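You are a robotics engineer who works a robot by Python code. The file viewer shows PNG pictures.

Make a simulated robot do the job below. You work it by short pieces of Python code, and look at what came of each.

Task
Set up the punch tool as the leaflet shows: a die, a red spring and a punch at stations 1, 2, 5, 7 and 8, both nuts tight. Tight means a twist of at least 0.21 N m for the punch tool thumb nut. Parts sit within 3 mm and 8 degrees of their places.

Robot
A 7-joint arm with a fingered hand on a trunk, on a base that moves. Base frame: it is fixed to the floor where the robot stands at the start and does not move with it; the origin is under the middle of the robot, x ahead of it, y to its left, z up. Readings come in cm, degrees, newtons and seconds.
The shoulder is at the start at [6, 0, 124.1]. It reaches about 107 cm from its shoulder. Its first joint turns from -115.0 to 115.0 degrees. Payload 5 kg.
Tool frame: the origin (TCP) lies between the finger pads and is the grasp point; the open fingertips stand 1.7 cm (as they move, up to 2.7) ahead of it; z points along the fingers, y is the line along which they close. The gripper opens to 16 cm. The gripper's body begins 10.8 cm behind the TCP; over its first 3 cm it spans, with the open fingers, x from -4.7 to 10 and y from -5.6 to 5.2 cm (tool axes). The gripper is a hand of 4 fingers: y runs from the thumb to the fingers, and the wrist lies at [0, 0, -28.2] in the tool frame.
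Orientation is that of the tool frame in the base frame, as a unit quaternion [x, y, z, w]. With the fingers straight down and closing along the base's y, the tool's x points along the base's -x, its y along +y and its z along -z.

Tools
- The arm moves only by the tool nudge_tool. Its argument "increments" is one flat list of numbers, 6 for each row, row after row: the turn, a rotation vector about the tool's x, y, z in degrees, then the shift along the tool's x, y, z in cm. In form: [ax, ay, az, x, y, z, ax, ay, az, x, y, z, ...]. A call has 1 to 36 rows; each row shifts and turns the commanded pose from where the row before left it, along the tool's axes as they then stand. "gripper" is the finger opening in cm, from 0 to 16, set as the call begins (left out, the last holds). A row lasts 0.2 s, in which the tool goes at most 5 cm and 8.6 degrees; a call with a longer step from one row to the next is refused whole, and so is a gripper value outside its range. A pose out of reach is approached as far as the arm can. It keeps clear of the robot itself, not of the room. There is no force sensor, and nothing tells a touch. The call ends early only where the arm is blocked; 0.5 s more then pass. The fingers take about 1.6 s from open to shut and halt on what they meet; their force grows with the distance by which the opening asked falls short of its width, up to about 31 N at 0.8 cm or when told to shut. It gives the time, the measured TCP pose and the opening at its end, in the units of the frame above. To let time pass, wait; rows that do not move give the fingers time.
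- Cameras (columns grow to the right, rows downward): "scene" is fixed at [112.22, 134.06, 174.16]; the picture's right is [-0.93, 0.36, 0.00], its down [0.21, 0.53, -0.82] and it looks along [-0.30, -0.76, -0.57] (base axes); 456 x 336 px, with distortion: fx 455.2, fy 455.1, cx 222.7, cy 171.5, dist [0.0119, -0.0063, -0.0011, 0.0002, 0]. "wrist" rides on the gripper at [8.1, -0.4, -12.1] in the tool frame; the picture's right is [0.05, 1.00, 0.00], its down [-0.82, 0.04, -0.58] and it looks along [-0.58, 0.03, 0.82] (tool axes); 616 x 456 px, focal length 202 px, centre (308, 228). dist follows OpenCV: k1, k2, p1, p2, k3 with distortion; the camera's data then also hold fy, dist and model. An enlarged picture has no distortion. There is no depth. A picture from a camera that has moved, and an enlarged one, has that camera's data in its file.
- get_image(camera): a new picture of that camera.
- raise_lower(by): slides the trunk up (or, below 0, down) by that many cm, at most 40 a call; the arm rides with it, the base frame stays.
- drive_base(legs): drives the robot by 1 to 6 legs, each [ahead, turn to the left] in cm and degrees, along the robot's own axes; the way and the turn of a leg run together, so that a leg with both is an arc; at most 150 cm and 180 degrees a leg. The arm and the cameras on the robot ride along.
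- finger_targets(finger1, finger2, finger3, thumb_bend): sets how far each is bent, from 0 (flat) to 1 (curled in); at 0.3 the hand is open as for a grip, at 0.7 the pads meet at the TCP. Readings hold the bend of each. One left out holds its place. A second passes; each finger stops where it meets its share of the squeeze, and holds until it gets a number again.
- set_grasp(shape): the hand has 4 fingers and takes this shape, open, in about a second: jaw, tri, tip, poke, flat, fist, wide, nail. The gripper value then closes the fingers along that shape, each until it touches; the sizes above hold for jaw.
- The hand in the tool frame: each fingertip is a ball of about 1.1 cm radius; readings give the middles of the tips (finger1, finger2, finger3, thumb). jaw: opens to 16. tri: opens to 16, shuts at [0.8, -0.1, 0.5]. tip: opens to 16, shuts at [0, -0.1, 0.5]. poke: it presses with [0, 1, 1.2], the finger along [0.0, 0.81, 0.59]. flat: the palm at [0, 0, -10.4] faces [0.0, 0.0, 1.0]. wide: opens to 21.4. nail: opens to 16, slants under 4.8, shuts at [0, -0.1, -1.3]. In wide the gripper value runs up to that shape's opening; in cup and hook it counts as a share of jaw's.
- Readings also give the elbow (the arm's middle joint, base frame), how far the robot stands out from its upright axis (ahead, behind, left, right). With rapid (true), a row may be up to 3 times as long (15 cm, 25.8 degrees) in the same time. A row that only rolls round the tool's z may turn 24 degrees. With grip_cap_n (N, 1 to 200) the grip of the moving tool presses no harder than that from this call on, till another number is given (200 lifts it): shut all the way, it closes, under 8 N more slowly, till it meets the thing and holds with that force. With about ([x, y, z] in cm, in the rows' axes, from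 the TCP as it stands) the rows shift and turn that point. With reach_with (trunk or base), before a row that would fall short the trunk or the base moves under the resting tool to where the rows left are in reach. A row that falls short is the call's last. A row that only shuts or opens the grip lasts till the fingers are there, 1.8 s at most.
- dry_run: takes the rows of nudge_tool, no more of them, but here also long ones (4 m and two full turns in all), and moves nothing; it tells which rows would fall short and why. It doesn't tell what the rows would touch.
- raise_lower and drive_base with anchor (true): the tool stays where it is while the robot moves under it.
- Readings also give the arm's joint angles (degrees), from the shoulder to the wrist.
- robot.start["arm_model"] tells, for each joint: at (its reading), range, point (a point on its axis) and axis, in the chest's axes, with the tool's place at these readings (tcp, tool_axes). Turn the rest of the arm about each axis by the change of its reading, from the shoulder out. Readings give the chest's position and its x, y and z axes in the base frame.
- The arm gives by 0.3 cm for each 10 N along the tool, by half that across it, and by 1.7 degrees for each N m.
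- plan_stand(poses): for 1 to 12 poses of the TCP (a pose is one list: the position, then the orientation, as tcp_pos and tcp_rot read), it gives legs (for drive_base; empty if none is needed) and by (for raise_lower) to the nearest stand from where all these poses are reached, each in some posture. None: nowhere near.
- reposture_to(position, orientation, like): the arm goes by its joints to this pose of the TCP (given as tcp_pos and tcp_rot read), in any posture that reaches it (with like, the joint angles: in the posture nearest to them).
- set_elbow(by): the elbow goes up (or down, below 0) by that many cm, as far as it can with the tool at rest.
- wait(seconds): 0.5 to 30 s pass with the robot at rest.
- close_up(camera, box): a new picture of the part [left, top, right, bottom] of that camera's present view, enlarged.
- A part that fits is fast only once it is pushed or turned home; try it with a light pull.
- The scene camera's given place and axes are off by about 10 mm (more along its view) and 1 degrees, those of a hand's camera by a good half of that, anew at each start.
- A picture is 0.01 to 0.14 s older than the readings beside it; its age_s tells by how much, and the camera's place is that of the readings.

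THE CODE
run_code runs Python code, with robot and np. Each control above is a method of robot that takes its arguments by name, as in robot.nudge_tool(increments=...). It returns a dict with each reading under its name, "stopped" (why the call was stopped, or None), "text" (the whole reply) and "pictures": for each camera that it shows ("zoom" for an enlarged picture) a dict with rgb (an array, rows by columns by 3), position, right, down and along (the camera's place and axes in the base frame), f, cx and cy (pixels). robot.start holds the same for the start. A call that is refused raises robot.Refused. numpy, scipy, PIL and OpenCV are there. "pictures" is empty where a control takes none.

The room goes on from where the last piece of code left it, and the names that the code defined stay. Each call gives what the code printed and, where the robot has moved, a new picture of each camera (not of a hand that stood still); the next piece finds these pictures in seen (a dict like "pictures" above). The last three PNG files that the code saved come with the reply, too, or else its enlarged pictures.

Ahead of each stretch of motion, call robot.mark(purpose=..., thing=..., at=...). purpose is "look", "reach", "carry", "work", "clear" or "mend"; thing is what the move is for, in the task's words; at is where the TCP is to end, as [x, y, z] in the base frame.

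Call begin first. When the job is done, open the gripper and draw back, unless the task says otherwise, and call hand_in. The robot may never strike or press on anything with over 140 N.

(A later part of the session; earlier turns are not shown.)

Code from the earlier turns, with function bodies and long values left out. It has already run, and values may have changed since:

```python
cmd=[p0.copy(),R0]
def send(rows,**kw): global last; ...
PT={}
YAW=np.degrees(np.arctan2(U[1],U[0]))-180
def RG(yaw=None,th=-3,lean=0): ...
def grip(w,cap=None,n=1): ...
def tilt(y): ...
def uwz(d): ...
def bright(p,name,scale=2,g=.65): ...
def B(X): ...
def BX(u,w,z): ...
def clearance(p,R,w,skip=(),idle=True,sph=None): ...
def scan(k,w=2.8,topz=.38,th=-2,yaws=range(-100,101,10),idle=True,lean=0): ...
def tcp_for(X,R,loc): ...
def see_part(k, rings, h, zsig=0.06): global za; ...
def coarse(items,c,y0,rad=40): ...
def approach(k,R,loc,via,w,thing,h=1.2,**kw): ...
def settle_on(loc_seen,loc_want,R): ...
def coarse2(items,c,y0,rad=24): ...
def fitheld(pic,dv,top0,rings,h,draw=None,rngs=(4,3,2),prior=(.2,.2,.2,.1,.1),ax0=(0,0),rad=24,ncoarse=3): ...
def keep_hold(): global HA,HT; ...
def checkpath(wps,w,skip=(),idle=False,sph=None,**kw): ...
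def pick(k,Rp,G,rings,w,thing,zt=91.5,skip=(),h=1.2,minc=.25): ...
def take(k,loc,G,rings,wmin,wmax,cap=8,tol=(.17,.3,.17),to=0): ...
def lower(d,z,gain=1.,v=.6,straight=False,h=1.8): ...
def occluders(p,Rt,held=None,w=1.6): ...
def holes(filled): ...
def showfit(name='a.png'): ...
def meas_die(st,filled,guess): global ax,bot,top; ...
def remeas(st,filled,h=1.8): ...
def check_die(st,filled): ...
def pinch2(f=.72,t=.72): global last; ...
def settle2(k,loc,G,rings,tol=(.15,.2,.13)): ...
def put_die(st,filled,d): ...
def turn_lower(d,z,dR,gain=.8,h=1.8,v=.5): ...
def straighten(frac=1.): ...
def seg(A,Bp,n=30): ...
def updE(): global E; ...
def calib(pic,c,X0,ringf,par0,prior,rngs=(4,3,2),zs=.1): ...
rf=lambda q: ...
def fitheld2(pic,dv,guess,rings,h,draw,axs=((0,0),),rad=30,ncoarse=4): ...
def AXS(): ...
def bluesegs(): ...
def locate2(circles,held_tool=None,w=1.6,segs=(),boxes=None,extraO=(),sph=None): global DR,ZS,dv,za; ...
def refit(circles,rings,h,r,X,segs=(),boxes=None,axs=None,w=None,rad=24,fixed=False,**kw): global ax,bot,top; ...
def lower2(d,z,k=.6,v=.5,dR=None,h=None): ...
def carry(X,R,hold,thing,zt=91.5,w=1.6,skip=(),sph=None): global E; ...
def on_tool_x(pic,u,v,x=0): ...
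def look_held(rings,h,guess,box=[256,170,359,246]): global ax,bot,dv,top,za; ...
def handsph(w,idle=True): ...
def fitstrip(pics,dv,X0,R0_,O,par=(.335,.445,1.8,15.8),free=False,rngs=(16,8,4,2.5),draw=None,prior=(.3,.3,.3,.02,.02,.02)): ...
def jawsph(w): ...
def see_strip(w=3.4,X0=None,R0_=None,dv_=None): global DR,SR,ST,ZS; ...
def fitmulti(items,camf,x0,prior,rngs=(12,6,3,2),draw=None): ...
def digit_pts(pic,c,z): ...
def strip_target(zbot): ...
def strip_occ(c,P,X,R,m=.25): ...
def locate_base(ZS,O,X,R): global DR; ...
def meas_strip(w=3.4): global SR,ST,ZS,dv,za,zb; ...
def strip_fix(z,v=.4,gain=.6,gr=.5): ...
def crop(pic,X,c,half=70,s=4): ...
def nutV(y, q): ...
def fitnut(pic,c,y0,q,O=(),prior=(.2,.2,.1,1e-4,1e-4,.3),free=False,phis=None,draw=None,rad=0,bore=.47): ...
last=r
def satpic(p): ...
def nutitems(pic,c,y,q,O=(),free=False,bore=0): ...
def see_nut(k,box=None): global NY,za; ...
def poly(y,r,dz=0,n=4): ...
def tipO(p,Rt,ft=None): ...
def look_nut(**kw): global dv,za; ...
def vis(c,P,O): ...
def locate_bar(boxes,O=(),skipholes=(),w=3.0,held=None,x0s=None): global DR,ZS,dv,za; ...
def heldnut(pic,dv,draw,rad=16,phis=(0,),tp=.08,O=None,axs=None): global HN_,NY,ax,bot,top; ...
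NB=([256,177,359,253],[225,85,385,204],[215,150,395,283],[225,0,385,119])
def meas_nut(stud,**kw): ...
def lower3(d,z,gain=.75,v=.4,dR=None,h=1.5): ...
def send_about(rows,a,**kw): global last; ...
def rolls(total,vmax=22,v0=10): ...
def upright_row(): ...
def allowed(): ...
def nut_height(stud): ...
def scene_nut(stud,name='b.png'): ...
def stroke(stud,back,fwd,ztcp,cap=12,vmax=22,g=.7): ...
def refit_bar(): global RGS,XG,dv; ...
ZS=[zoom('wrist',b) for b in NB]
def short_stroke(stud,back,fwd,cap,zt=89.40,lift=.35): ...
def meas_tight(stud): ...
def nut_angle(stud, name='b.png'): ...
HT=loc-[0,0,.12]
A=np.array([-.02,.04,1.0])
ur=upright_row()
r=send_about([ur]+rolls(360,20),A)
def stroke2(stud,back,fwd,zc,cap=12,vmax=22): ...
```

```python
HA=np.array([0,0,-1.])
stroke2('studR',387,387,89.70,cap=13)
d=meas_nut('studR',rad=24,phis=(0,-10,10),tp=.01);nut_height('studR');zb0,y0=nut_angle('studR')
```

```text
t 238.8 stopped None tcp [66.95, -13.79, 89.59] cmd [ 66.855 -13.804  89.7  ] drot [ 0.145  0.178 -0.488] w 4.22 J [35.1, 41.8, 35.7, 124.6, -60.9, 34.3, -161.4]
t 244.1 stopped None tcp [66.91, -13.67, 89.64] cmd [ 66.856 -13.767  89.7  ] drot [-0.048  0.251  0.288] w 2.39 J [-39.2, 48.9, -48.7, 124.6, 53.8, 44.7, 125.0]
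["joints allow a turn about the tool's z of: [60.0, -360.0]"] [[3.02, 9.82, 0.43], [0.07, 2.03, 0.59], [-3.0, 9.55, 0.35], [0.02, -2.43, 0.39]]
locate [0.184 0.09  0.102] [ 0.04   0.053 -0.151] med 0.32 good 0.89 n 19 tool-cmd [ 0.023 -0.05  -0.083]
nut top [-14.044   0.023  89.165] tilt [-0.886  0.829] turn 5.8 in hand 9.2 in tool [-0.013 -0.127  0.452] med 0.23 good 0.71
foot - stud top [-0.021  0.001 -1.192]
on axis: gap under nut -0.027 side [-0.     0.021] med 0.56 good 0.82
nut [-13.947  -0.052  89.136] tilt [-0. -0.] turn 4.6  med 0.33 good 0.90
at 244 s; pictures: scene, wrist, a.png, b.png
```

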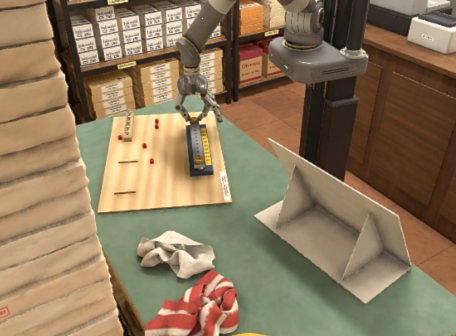

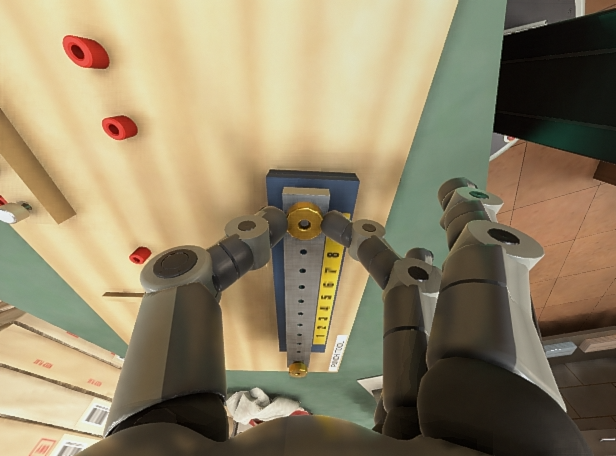

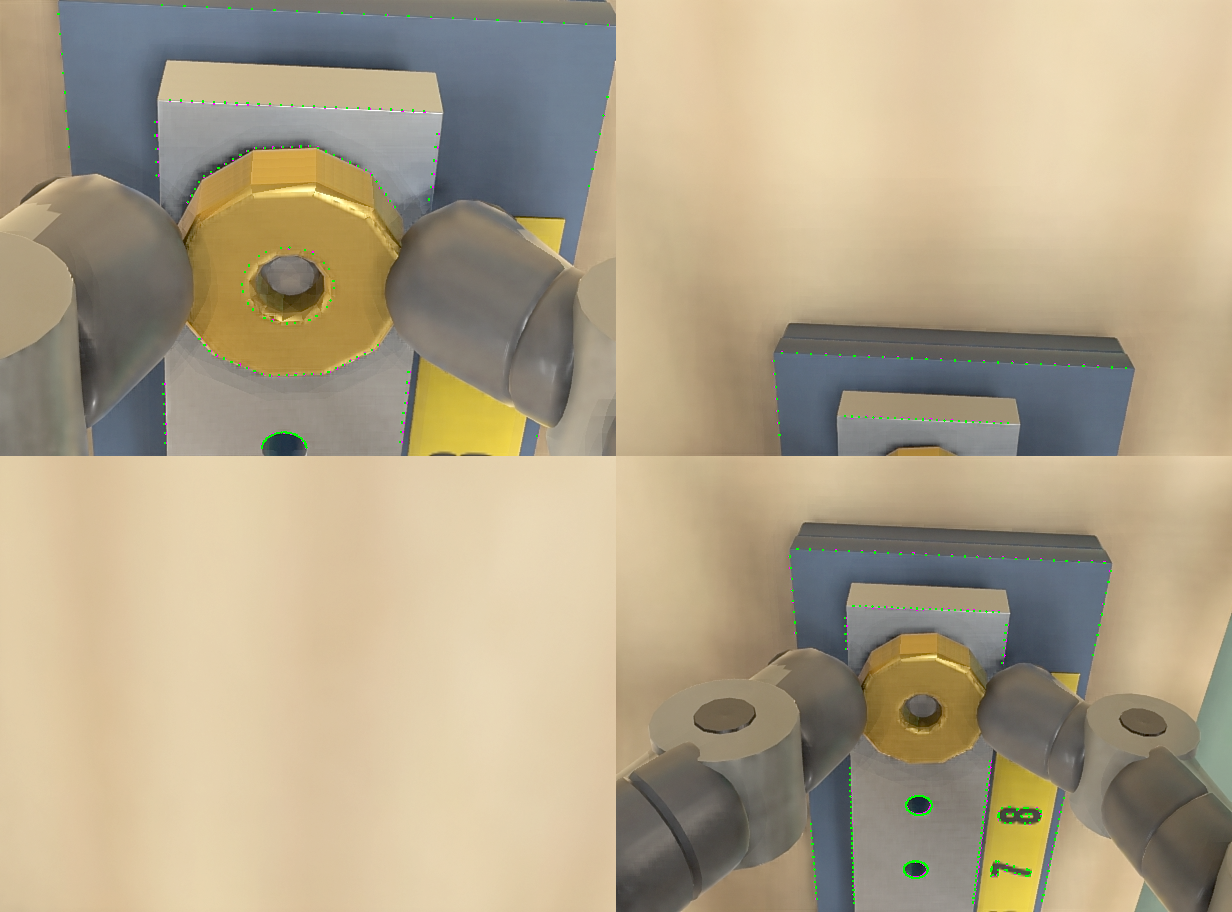

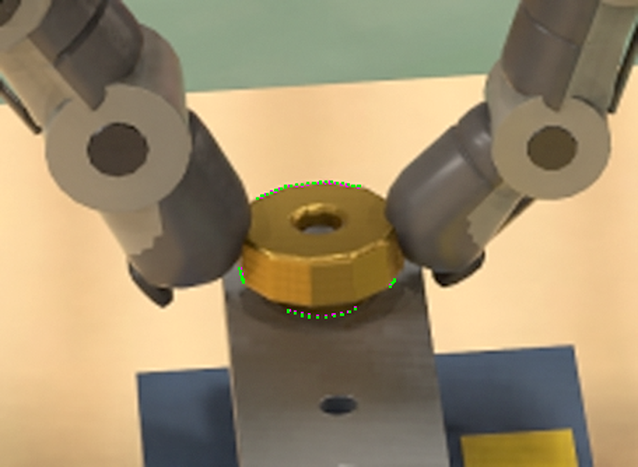

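```python
def short2(stud,back,fwd,cap,zc):
    A=np.array([0,-.1,0]);robot.mark(purpose='work',thing='thumb nut',at=[*PT[stud][:2],zc])
    dlt=np.r_[PT[stud][:2],zc]-np.array([.06,.0,0])-cmd[0]-cmd[1].apply(A);sh=cmd[1].inv().apply(dlt)
    send_about([[0]*6,[0,0,0,*sh]]+rolls(-back,24,12),A,gripper=4.2)
    n=int(np.ceil(fwd/9));r=send_about([[0]*6]+[[0,0,fwd/n,0,0,0]]*n,A,gripper=0,grip_cap_n=cap);print(allowed(),r['fingertips'])
short2('studR',54,74,22,89.58)
zb1,y1=nut_angle('studR');look_nut(rad=16,phis=(0,-10,10),tp=.01)
```

```text
t 246.6 stopped None tcp [67.04, -13.73, 89.49] cmd [ 66.855 -13.85   89.58 ] drot [ 0.257  0.005 -0.164] w 4.09 J [-28.6, 42.4, -36.2, 124.5, 44.7, 34.6, 81.3]
t 249.9 stopped None tcp [66.59, -13.81, 90.13] cmd [ 66.851 -13.73   89.58 ] drot [ 0.208 -0.151 -0.269] w 1.94 J [-42.6, 51.4, -53.1, 125.0, 56.2, 48.9, 140.9]
["joints allow a turn about the tool's z of: [40.0, -360.0]"] [[3.02, 9.94, 0.25], [-0.02, 1.47, 0.53], [-3.01, 9.62, 0.33], [-0.01, -1.53, 0.11]]
nut [-13.962  -0.005  89.147] tilt [-0. -0.] turn 4.9  med 0.24 good 0.90
nut top [-14.122  -0.132  89.305] tilt [-1.004  0.52 ] turn 29.5 in hand 25.8 in tool [-0.217 -0.289  0.886] med 0.46 good 0.66
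at 250 s; pictures: scene, wrist, b.png, a.png
```

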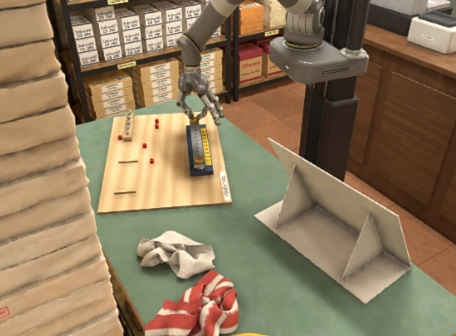

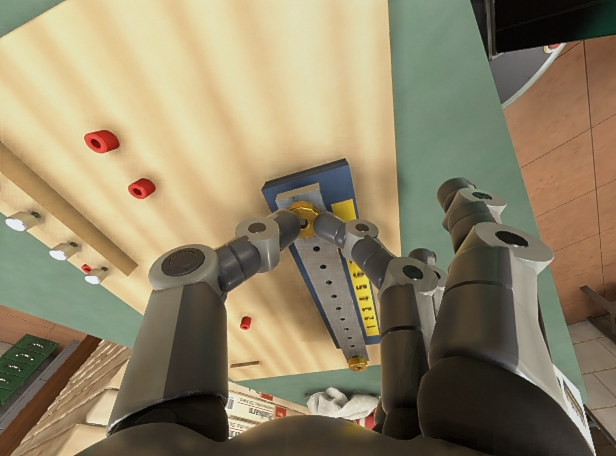

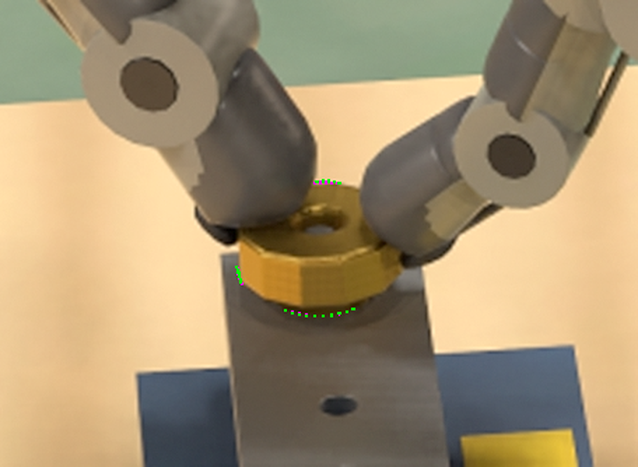

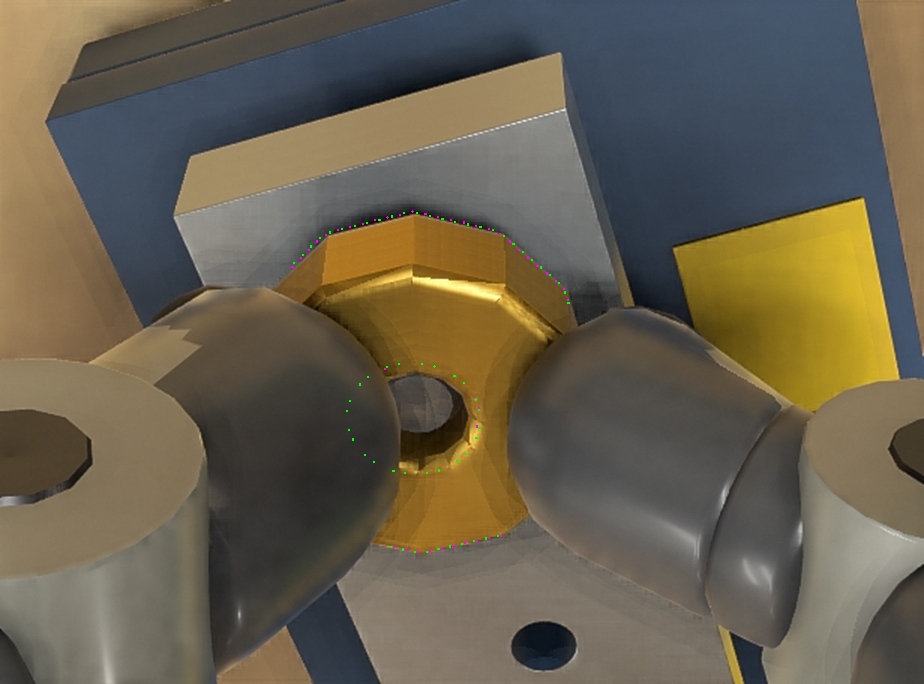

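```python
def short3(stud,back,fwd,cap,zc,purpose='work'):
    A=np.array([0,-.1,0]);robot.mark(purpose=purpose,thing='thumb nut',at=[*PT[stud][:2],zc])
    dlt=np.r_[PT[stud][:2],zc]-np.array([.08,.0,0])-cmd[0]-cmd[1].apply(A);sh=cmd[1].inv().apply(dlt)
    send_about([[0]*6]+rolls(-back,24,12)+[[0,0,0,*sh]],A,gripper=4.2)
    print(locate_bar(NB,held=(HT,HA,1.3,1.5),w=4.2)[0]);a=nut_angle(stud,'c.png')
    n=int(np.ceil(fwd/8));r=send_about([[0]*6]+[[0,0,fwd/n,0,0,0]]*n,A,gripper=0,grip_cap_n=cap);print(allowed(),r['fingertips'])
HT=np.array([0,-.1,.25]);HA=np.array([0,0,-1.])
short3('studR',47,43,21,89.36,'mend')
zb1,y1=nut_angle('studR');HT=np.array([0,-.1,.25]);HA=np.array([0,0,-1.]);look_nut(rad=24,phis=(0,-10,10),tp=.01)
```

```text
t 252.0 stopped None tcp [66.93, -13.76, 89.48] cmd [ 66.821 -13.823  89.36 ] drot [ 0.001  0.    -0.488] w 4.2 J [-34.4, 45.8, -42.9, 124.5, 50.4, 39.6, 101.7]
locate [0.009 0.114 0.103] [ 0.076  0.132 -0.072] med 0.26 good 0.92 n 20 tool-cmd [ 0.074 -0.027 -0.018]
[ 66.895 -13.85   89.342]
nut [-13.964  -0.035  89.115] tilt [-0. -0.] turn 28.5  med 0.28 good 0.92
t 254.8 stopped None tcp [66.83, -13.81, 89.35] cmd [ 66.833 -13.751  89.36 ] drot [0.187 0.369 0.035] w 2.32 J [-41.9, 52.0, -52.0, 124.5, 56.7, 48.0, 137.5]
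["joints allow a turn about the tool's z of: [50.0, -360.0]"] [[2.98, 9.75, 0.33], [0.04, 2.05, 0.49], [-3.01, 9.34, 0.45], [0.06, -1.99, 0.18]]
nut [-13.924   0.008  89.135] tilt [-0. -0.] turn 18.1  med 0.41 good 0.94
nut top [-14.062   0.147  89.217] tilt [-0.338  0.522] turn 22.2 in hand 7.0 in tool [-0.116 -0.043  0.193] med 0.25 good 0.68
at 255 s; pictures: scene, wrist, c.png, b.png, a.png
```

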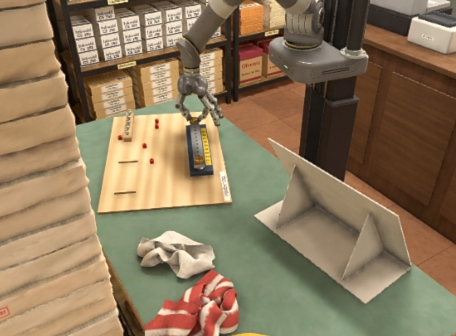

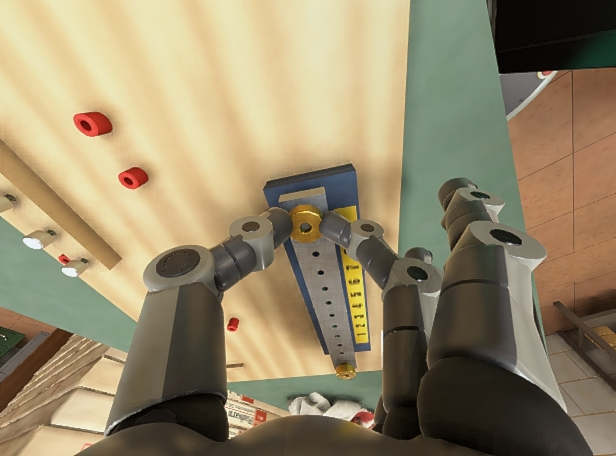

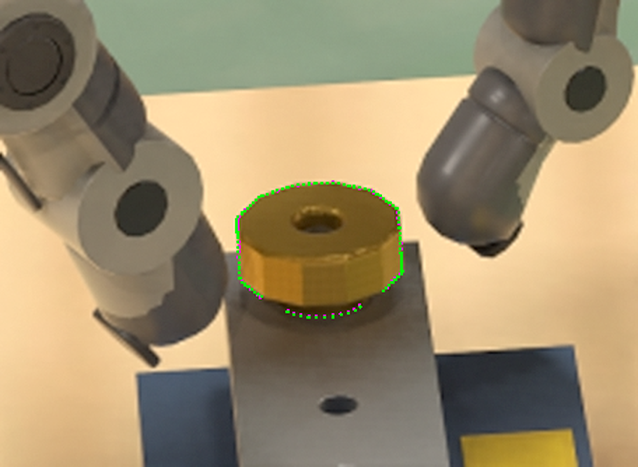

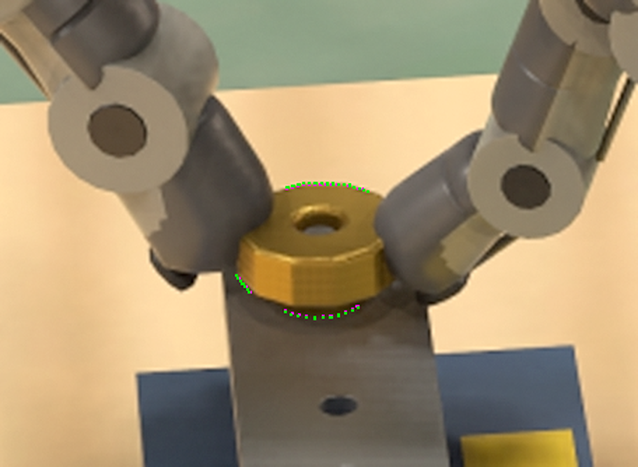

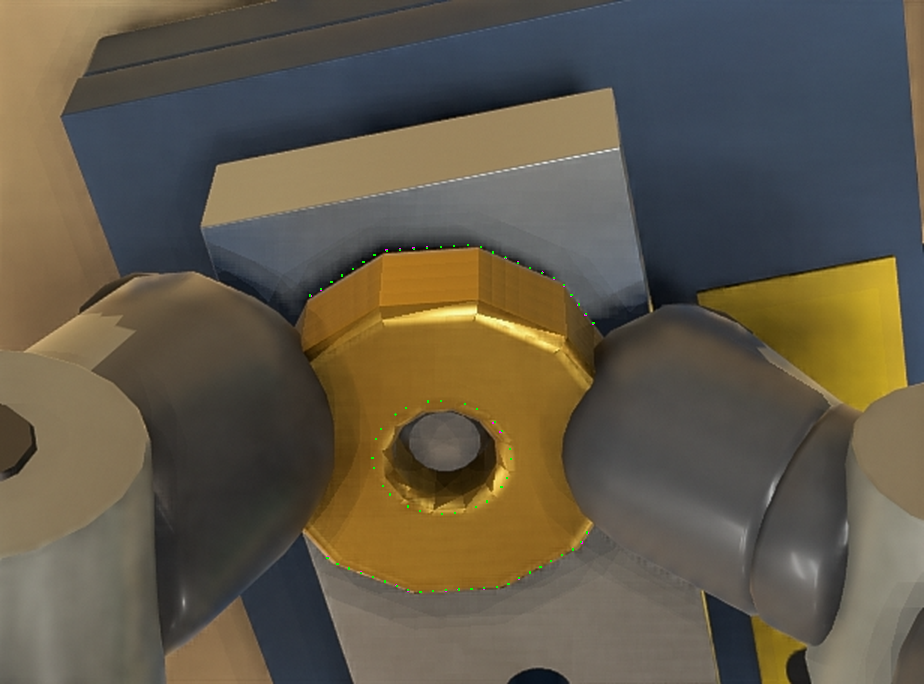

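```python
def nutpose(stud,dy,zc,th=-3,off=(.06,-.02)):
    R=RG(YAW+dy,th);return np.r_[PT[stud][:2]-off,zc]-R.apply([0,-.1,0])*[1,1,0],R
def turn_to(stud,dy0,dy1,zc,th=-3,step=7,**kw):
    n=int(np.ceil(abs(dy1-dy0)/step));P=[tuple(cmd)]+[nutpose(stud,d,zc,th) for d in np.linspace(dy0,dy1,n+1)[1:]]
    rows=[list(np.degrees((P[i][1].inv()*P[i+1][1]).as_rotvec()))+list(P[i][1].inv().apply(P[i+1][0]-P[i][0])) for i in range(n)]
    return send(([[0]*6] if 'gripper' in kw else [])+rows,**kw)
xx=cmd[1].apply([1,0,0]);x0=RG(YAW,0).apply([1,0,0]);dy=np.degrees(np.arctan2(xx[1],xx[0])-np.arctan2(x0[1],x0[0]));print(dy%360-360)
robot.mark(purpose='mend',thing='thumb nut',at=[*PT['studR'][:2],89.32])
turn_to('studR',dy%360-360,-157,89.32,gripper=4.2)
pA,RA=locate_bar(NB,held=(HT,HA,1.3,1.5),w=4.2);print(pA);a=nut_angle('studR','c.png')
HT=np.array([0,-.1,.2]);HA=np.array([0,0.05,-1.]);look_nut(rad=24,phis=(0,-10,10),tp=.01)
```

```text
-196.00311387231676
t 257.5 stopped None tcp [66.93, -13.73, 89.26] cmd [ 66.834 -13.781  89.32 ] drot [-0.17   0.02   0.065] w 4.2 J [-35.8, 48.4, -44.7, 121.6, 45.2, 44.5, 109.6]
locate [0.037 0.105 0.02 ] [ 0.034  0.008 -0.121] med 0.29 good 0.89 n 19 tool-cmd [ 0.151 -0.051 -0.157]
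[ 66.985 -13.832  89.163]
nut [-13.948  -0.034  89.123] tilt [-0. -0.] turn 18.2  med 0.29 good 0.89
nut top [-13.976  -0.032  89.181] tilt [-0.139  0.025] turn 19.7 in hand 18.4 in tool [-0.091 -0.011  0.093] med 0.30 good 0.76
at 257 s; pictures: scene, wrist, c.png, a.png
```

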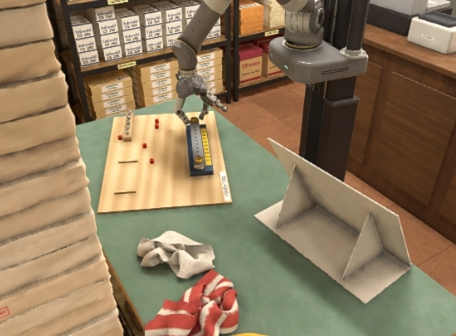

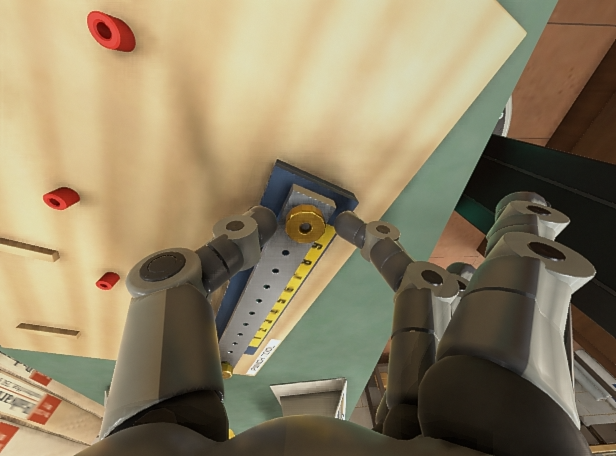

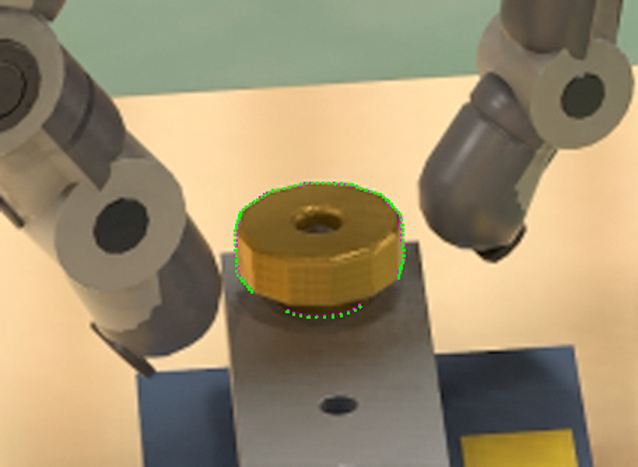

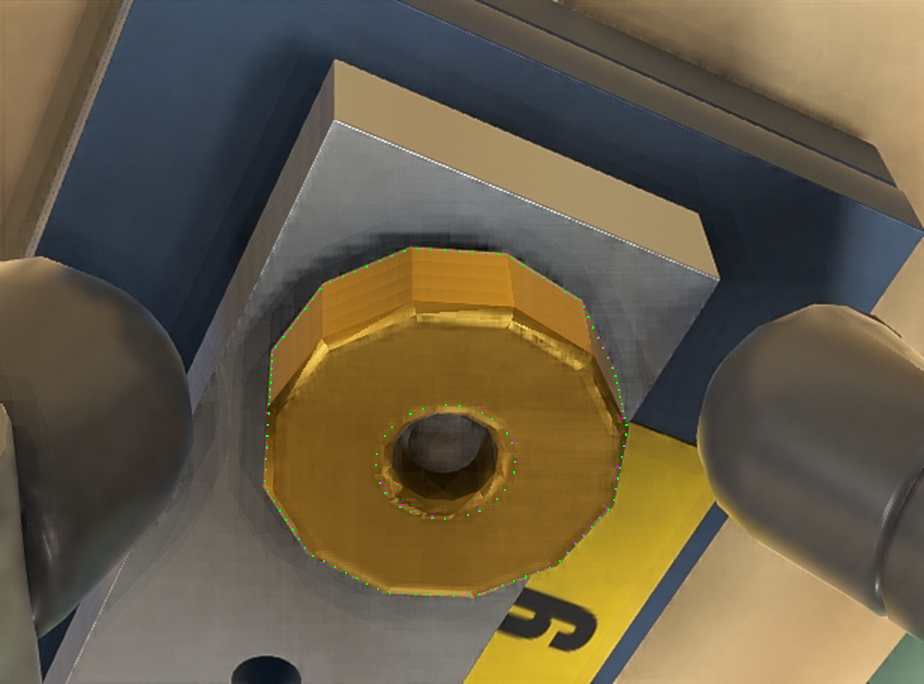

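```python
robot.mark(purpose='work',thing='thumb nut',at=[*PT['studR'][:2],89.35])
r=turn_to('studR',-157,-179,89.38,gripper=0,grip_cap_n=21);print(r['fingertips'])
a=nut_angle('studR','b.png');look_nut(rad=24,phis=(0,-10,10),tp=.01)
```

```text
t 259.6 stopped None tcp [67.15, -13.4, 89.31] cmd [ 66.836 -13.743  89.38 ] drot [ 0.206 -0.134 -0.501] w 2.08 J [-38.5, 50.8, -48.7, 121.8, 49.8, 48.9, 125.3]
[[2.94, 10.78, -0.15], [-0.03, 1.9, 0.52], [-2.96, 10.68, -0.22], [0.01, -1.93, 0.3]]
nut [-13.957  -0.036  89.145] tilt [-0. -0.] turn 20.2  med 0.29 good 0.82
nut top [-14.091  -0.116  89.01 ] tilt [-0.825 -0.491] turn 19.5 in hand 26.8 in tool [0.283 0.052 0.22 ] med 0.25 good 0.74
at 260 s; pictures: scene, wrist, b.png, a.png
```

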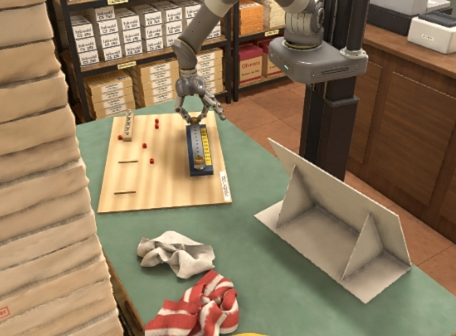

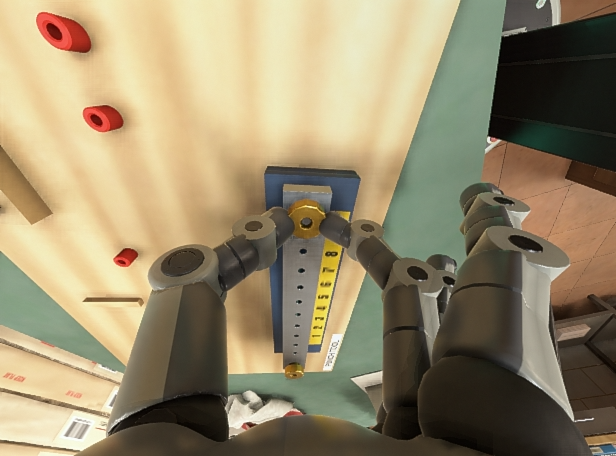

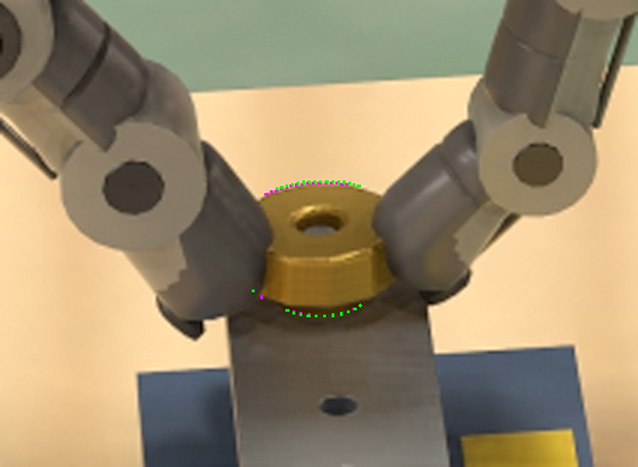

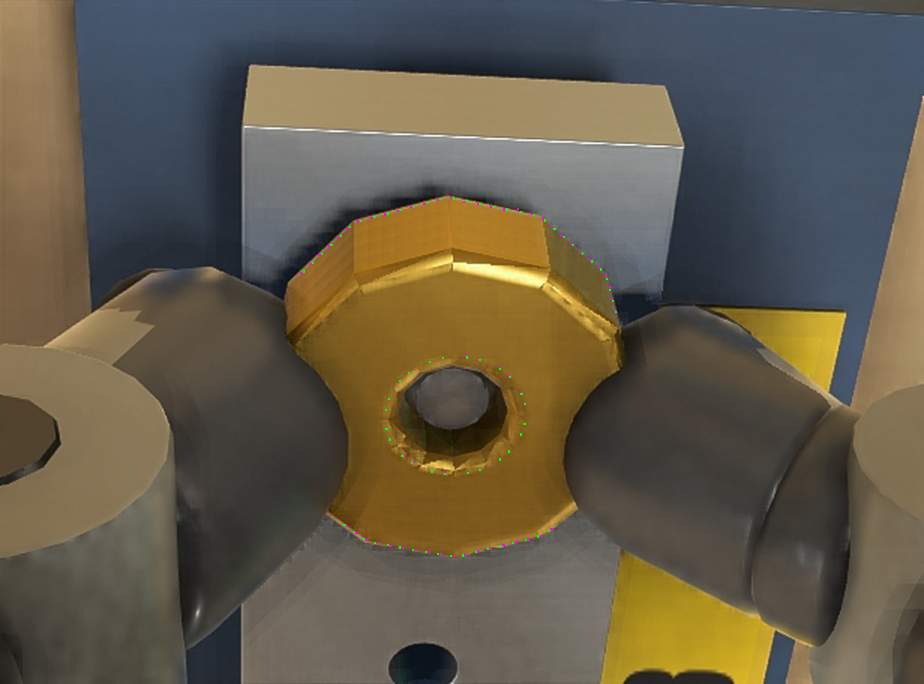

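```python
def rerr(R,Rc): return np.degrees((Rc.inv()*R).as_rotvec())
print('free before',rerr(RA,nutpose('studR',-157,89.32)[1]))
for i in range(2):
    pL,RL=locate_bar(NB,held=(HT,HA,1.3,1.5),w=2.4);print('loaded',rerr(RL,cmd[1]),pL-cmd[0])
showfit();print(last['text'])
print(robot.start['arm_model'])
```

```text
free before [-0.3   -0.052 -0.121]
locate [0.038 0.042 0.082] [0.143 0.112 0.016] med 0.27 good 0.92 n 19 tool-cmd [ 0.271  0.279 -0.131]
loaded [ 0.103 -0.23  -0.425] [ 0.271  0.279 -0.131]
locate [0.038 0.042 0.081] [0.143 0.112 0.016] med 0.27 good 0.92 n 19 tool-cmd [ 0.271  0.278 -0.131]
loaded [ 0.103 -0.229 -0.424] [ 0.271  0.278 -0.131]
t: 259.6
tcp_pos: [67.15, -13.4, 89.31]
tcp_rot: [-0.619, 0.785, 0.02, -0.014]
gripper_width: 2.08
shape: tip
bend: [0.17, 0.66, 0.17, 0.65]
fingertips: [[2.94, 10.78, -0.15], [-0.03, 1.9, 0.52], [-2.96, 10.68, -0.22], [0.01, -1.93, 0.3]]
joint angles: [-38.5, 50.8, -48.7, 121.8, 49.8, 48.9, 125.3]
elbow: [51.19, 6.59, 146.62]
joints allow a turn about the tool's z of: [70.0, -360.0]
trunk travel left (down, up): [-85.0, 14.0]
robot x, y, heading: [18.14, -10.12, -1.3]
stands out: [57.0, 30.2, 34.5, 34.5]
chest position: [18.18, -10.08, 124.16]
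chest axes: [[0.9997, -0.0225, -0.0003], [0.0225, 0.9997, -0.0004], [0.0003, 0.0004, 1.0]]
{'at': [15.2, 4.9, -7.17, 124.58, -15.04, 59.1, -128.67], 'range': [[-112.0, 112.0], [-18.0, 155.0], [-147.0, 147.0], [2.0, 147.0], [-164.0, 164.0], [-164.0, 164.0], [-172.0, 172.0]], 'point': [[6.0, 0.0, -9.99], [6.0, 0.0, 0.01], [6.95, -0.26, 11.57], [12.83, -2.37, 38.22], [24.12, -7.07, 33.28], [43.14, -15.08, 16.3], [43.15, -15.08, 9.3]], 'axis': [[0.0, 0.0, -1.0], [0.2622, 0.965, 0.0], [0.0824, -0.0224, 0.9963], [0.3801, 0.9249, -0.0106], [0.7118, -0.2998, -0.6352], [0.5411, 0.6761, -0.5001], [0.0001, 0.0, -1.0]], 'slides': [False, False, False, False, False, False, False], 'tcp': [43.15, -15.08, -11.87], 'tool_axes': [[-1.0, 0.0, -0.0001], [0.0, 1.0, 0.0], [0.0001, 0.0, -1.0]]}
at 260 s; pictures: a.png
```

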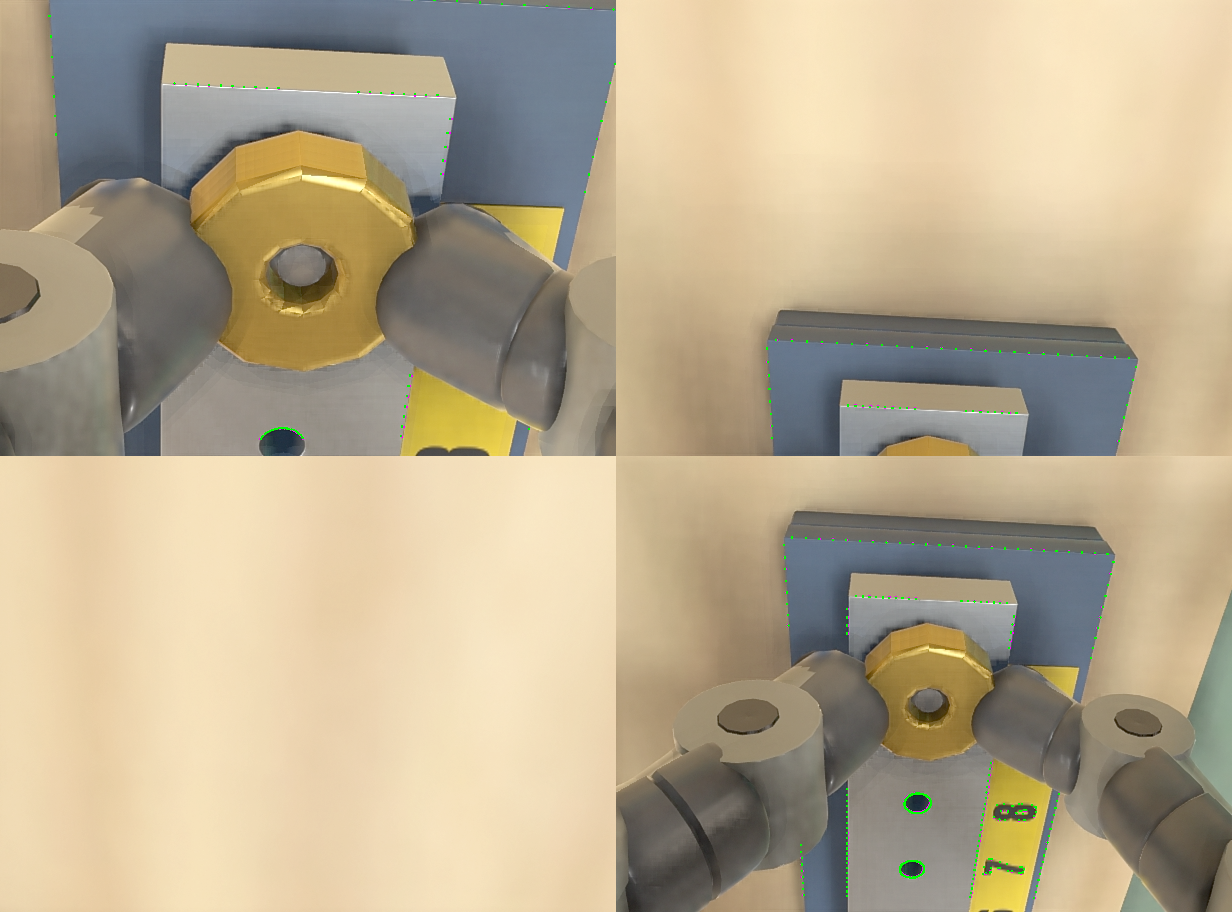

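```python
J0=np.array(last['joint angles'])
robot.mark(purpose='clear',thing='thumb nut',at=list(cmd[0]))
r=grip(4.2);print(np.array(r['joint angles'])-J0)
pF,RF=locate_bar(NB,held=(HT,HA,1.3,1.5),w=4.2);print('free',rerr(RF,cmd[1]),pF-cmd[0],'spring back',rerr(RF,RL),uwz(pF-pL))
a=nut_angle('studR','b.png');HT=np.array([0,-.1,.2]);HA=np.array([0,0.05,-1.]);look_nut(rad=24,phis=(0,-10,10),tp=.01)
```

```text
t 261.1 stopped None tcp [66.92, -13.68, 89.32] cmd [ 66.836 -13.743  89.38 ] drot [ 0.244  0.181 -0.242] w 4.32 J [-38.4, 50.7, -48.8, 122.0, 49.7, 48.8, 125.2]
[[3.01, 12.46, -1.42], [0.01, 3.22, 0.76], [-2.95, 12.39, -1.39], [0.0, -3.47, 0.38]] [0.03, 0.59, 0.01, 0.59]
[ 0.1 -0.1 -0.1  0.2 -0.1 -0.1 -0.1]
locate [0.016 0.294 0.097] [ 0.135  0.049 -0.03 ] med 0.35 good 0.95 n 20 tool-cmd [ 0.159 -0.049 -0.096]
free [-0.079 -0.069 -0.402] [ 0.159 -0.049 -0.096] spring back [-0.183  0.16   0.022] [-0.345 -0.023  0.035]
nut [-13.969  -0.039  89.115] tilt [-0. -0.] turn 19.4  med 0.32 good 0.93
nut top [-14.003  -0.028  89.08 ] tilt [-0.587  0.255] turn 19.5 in hand 26.8 in tool [-0.068 -0.025  0.236] med 0.22 good 0.78
at 261 s; pictures: scene, wrist, b.png, a.png
```

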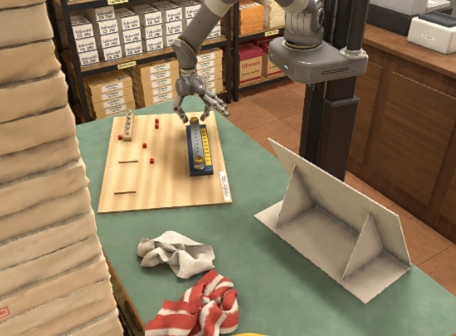

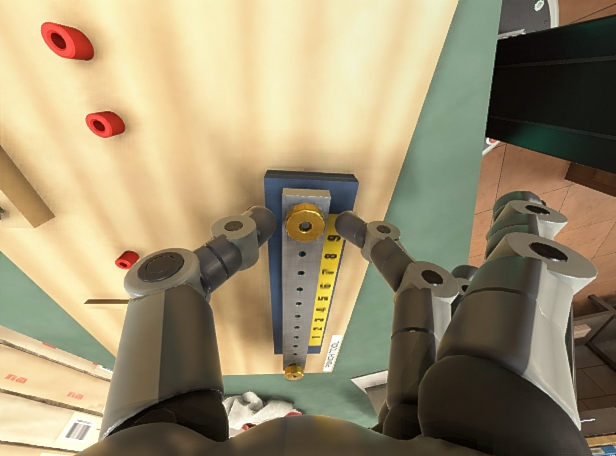

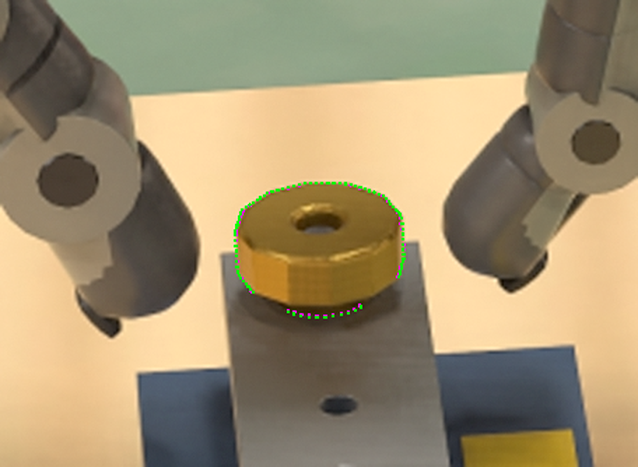

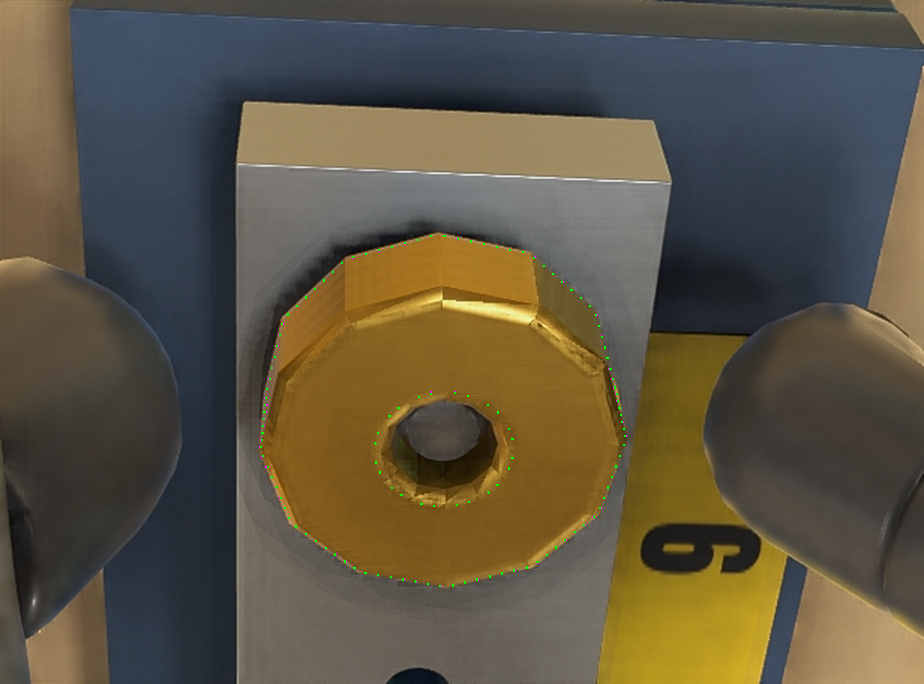

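```python
robot.mark(purpose='work',thing='thumb nut',at=[*PT['studR'][:2],89.35])
turn_to('studR',-179,-159,89.38)
r=send([[0]*6],gripper=0,grip_cap_n=20);print(r['fingertips'],r['bend'])
p1,R1=locate_bar(NB,held=(HT,HA,1.3,1.5),w=2.4);print('gripped',rerr(R1,cmd[1]),p1-cmd[0]);look_nut(rad=24,phis=(0,-10,10),tp=.01)
```

```text
t 262.1 stopped None tcp [66.94, -13.72, 89.29] cmd [ 66.834 -13.778  89.38 ] drot [ 0.079  0.017 -0.307] w 4.32 J [-36.0, 48.4, -45.0, 121.9, 46.1, 44.5, 110.4]
t 263.6 stopped None tcp [66.91, -13.69, 89.27] cmd [ 66.834 -13.778  89.38 ] drot [ 0.164 -0.068  0.014] w 2.42 J [-36.0, 48.4, -45.1, 121.9, 46.2, 44.6, 110.5]
[[2.97, 11.33, -0.61], [0.02, 2.05, 0.53], [-2.98, 11.28, -0.44], [0.05, -2.3, 0.23]] [0.12, 0.66, 0.12, 0.64]
locate [0.041 0.051 0.039] [-0.05   0.004 -0.096] med 0.27 good 0.92 n 19 tool-cmd [ 0.103 -0.029 -0.128]
gripped [ 0.144 -0.07  -0.067] [ 0.103 -0.029 -0.128]
nut top [-13.947   0.022  89.124] tilt [-1.024 -0.349] turn 19.6 in hand 16.4 in tool [-0.073 -0.044  0.214] med 0.33 good 0.74
at 264 s; pictures: scene, wrist, a.png
```

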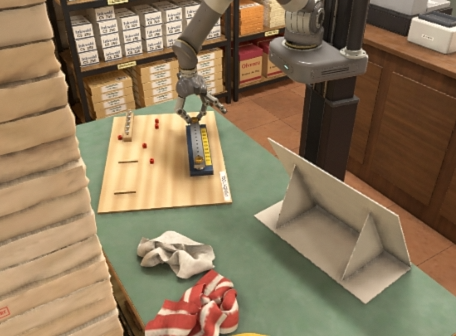

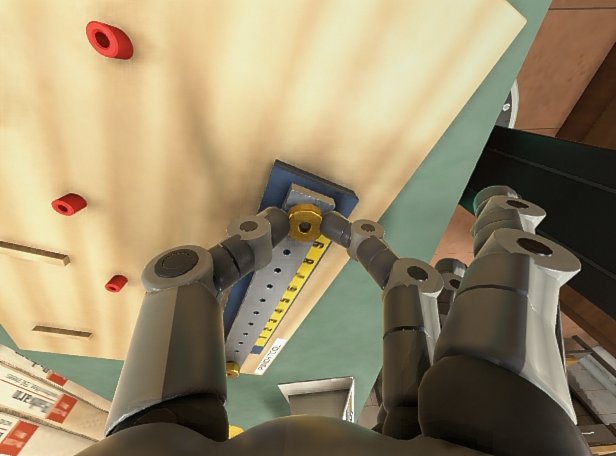

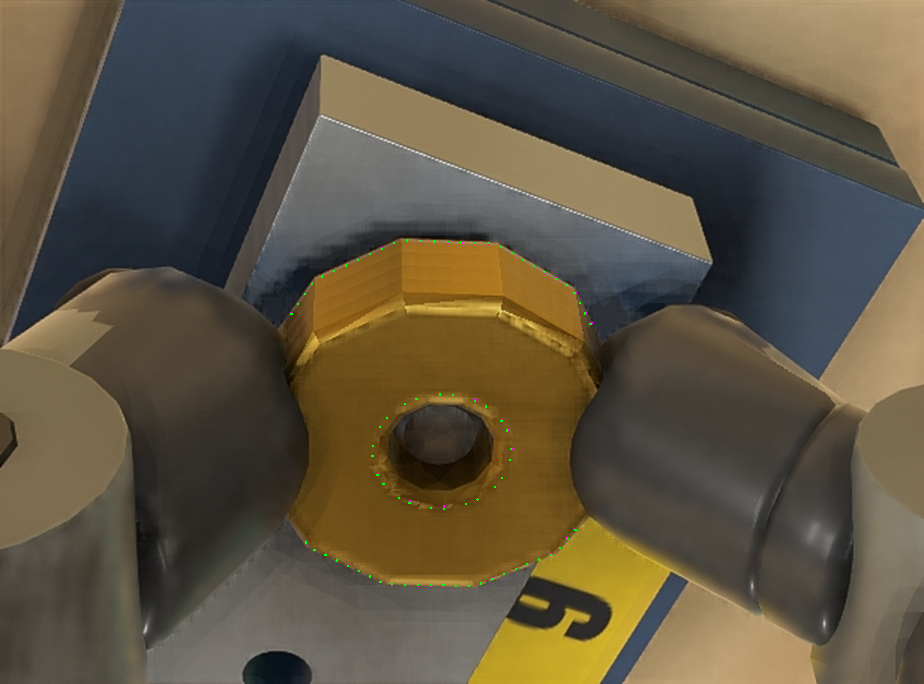

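```python
r=send_about([[0,0,20,0,0,0]]*2,[0,-.1,0]);print(r['fingertips'],r['bend'])
p2,R2=locate_bar(NB,held=(HT,HA,1.3,1.5),w=2.4);print('twisted',rerr(R2,cmd[1]),p2-cmd[0]);a=nut_angle('studR','b.png');look_nut(rad=24,phis=(0,-10,10),tp=.01)
```

```text
t 264.4 stopped None tcp [66.88, -13.83, 89.26] cmd [ 66.85  -13.712  89.379] drot [-0.318  0.316 -0.188] w 2.42 J [-42.7, 54.6, -53.7, 121.7, 51.6, 53.3, 142.8]
[[2.97, 9.61, 0.42], [-0.02, 2.05, 0.6], [-2.96, 9.62, 0.4], [-0.01, -2.36, 0.27]] [0.26, 0.65, 0.26, 0.64]
locate [0.093 0.074 0.357] [ 0.142  0.041 -0.088] med 0.34 good 0.92 n 16 tool-cmd [ 0.063 -0.175 -0.006]
twisted [-0.16   0.135 -0.518] [ 0.063 -0.175 -0.006]
nut [-13.906  -0.008  89.138] tilt [-0.  0.] turn 13.6  med 0.35 good 0.95
nut top [-14.072  -0.055  89.198] tilt [1.214 0.113] turn 17.6 in hand 8.6 in tool [-0.165 -0.016  0.249] med 0.17 good 0.75
at 264 s; pictures: scene, wrist, b.png, a.png
```

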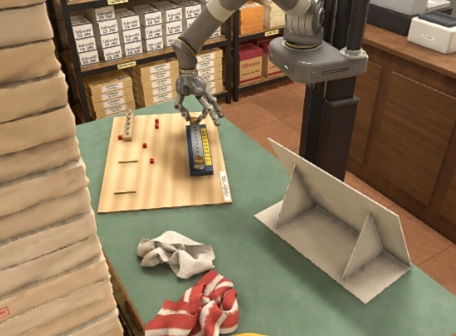

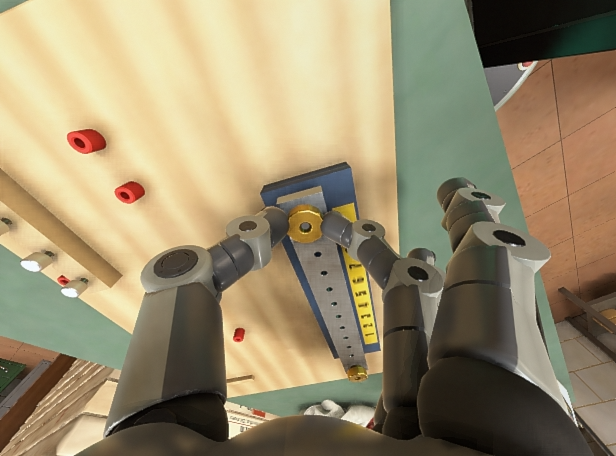

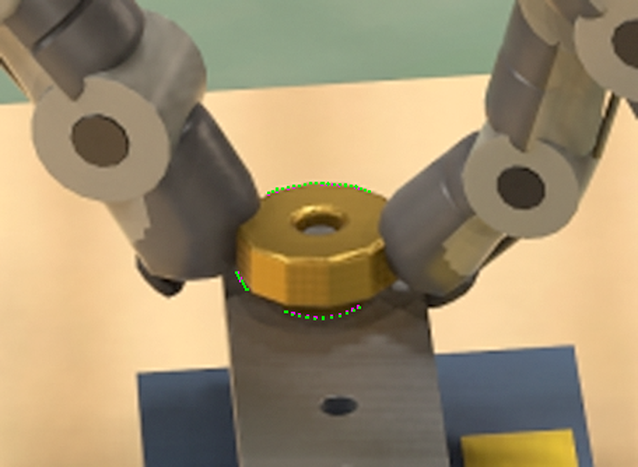

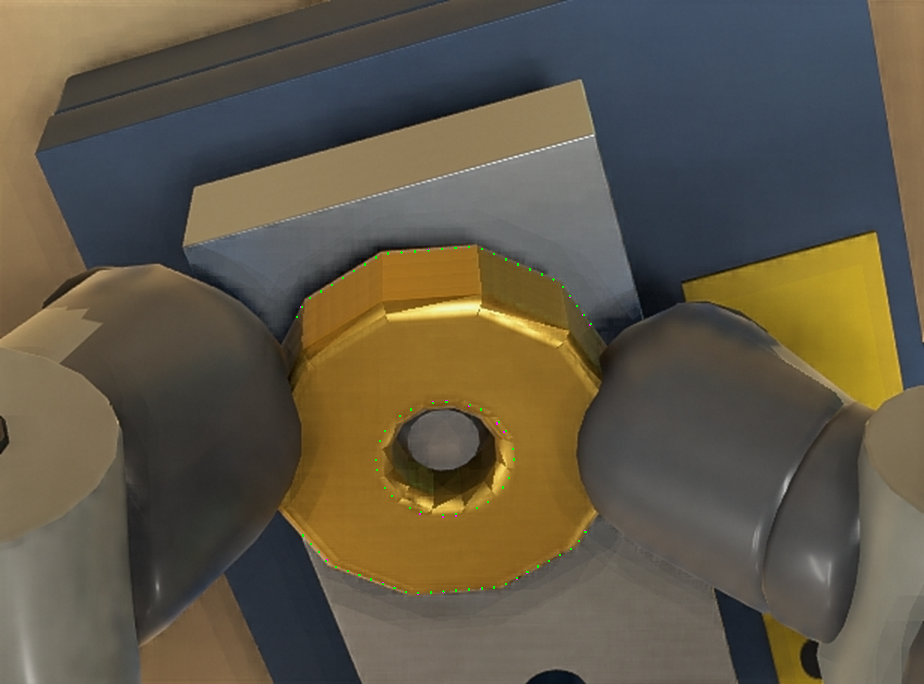

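```python
J0=np.array(last['joint angles']);zl=[z for z in ZS]
robot.mark(purpose='clear',thing='thumb nut',at=list(cmd[0]))
r=grip(4.2);print(np.array(r['joint angles'])-J0)
pF,RF=locate_bar(NB,held=(HT,HA,1.3,1.5),w=4.2);print('free',rerr(RF,cmd[1]),pF-cmd[0],'spring back',rerr(RF,R2),uwz(pF-p2))
a=nut_angle('studR','b.png');look_nut(rad=24,phis=(0,-10,10),tp=.01)
```

```text
t 265.7 stopped None tcp [66.96, -13.62, 89.36] cmd [ 66.85  -13.712  89.379] drot [-0.307  0.065 -0.449] w 4.15 J [-42.7, 54.5, -53.6, 121.6, 51.6, 53.4, 142.7]
[[3.0, 12.21, -1.35], [0.05, 3.11, 0.71], [-2.97, 12.25, -1.28], [-0.03, -3.42, 0.52]] [0.04, 0.6, 0.04, 0.59]
[ 0.  -0.1  0.1 -0.1  0.   0.1 -0.1]
locate [ 0.045  0.196 -0.041] [ 0.094 -0.01  -0.111] med 0.33 good 0.85 n 20 tool-cmd [ 0.119 -0.015 -0.048]
free [-0.407  0.081 -0.424] [ 0.119 -0.015 -0.048] spring back [-0.247 -0.056  0.093] [ 0.169  0.013 -0.042]
nut [-13.972  -0.036  89.115] tilt [-0.  0.] turn 17.9  med 0.27 good 0.95
nut top [-13.98   -0.037  89.234] tilt [0.842 0.52 ] turn 18.7 in hand 7.8 in tool [-0.005 -0.07   0.21 ] med 0.17 good 0.85
at 266 s; pictures: scene, wrist, b.png, a.png
```

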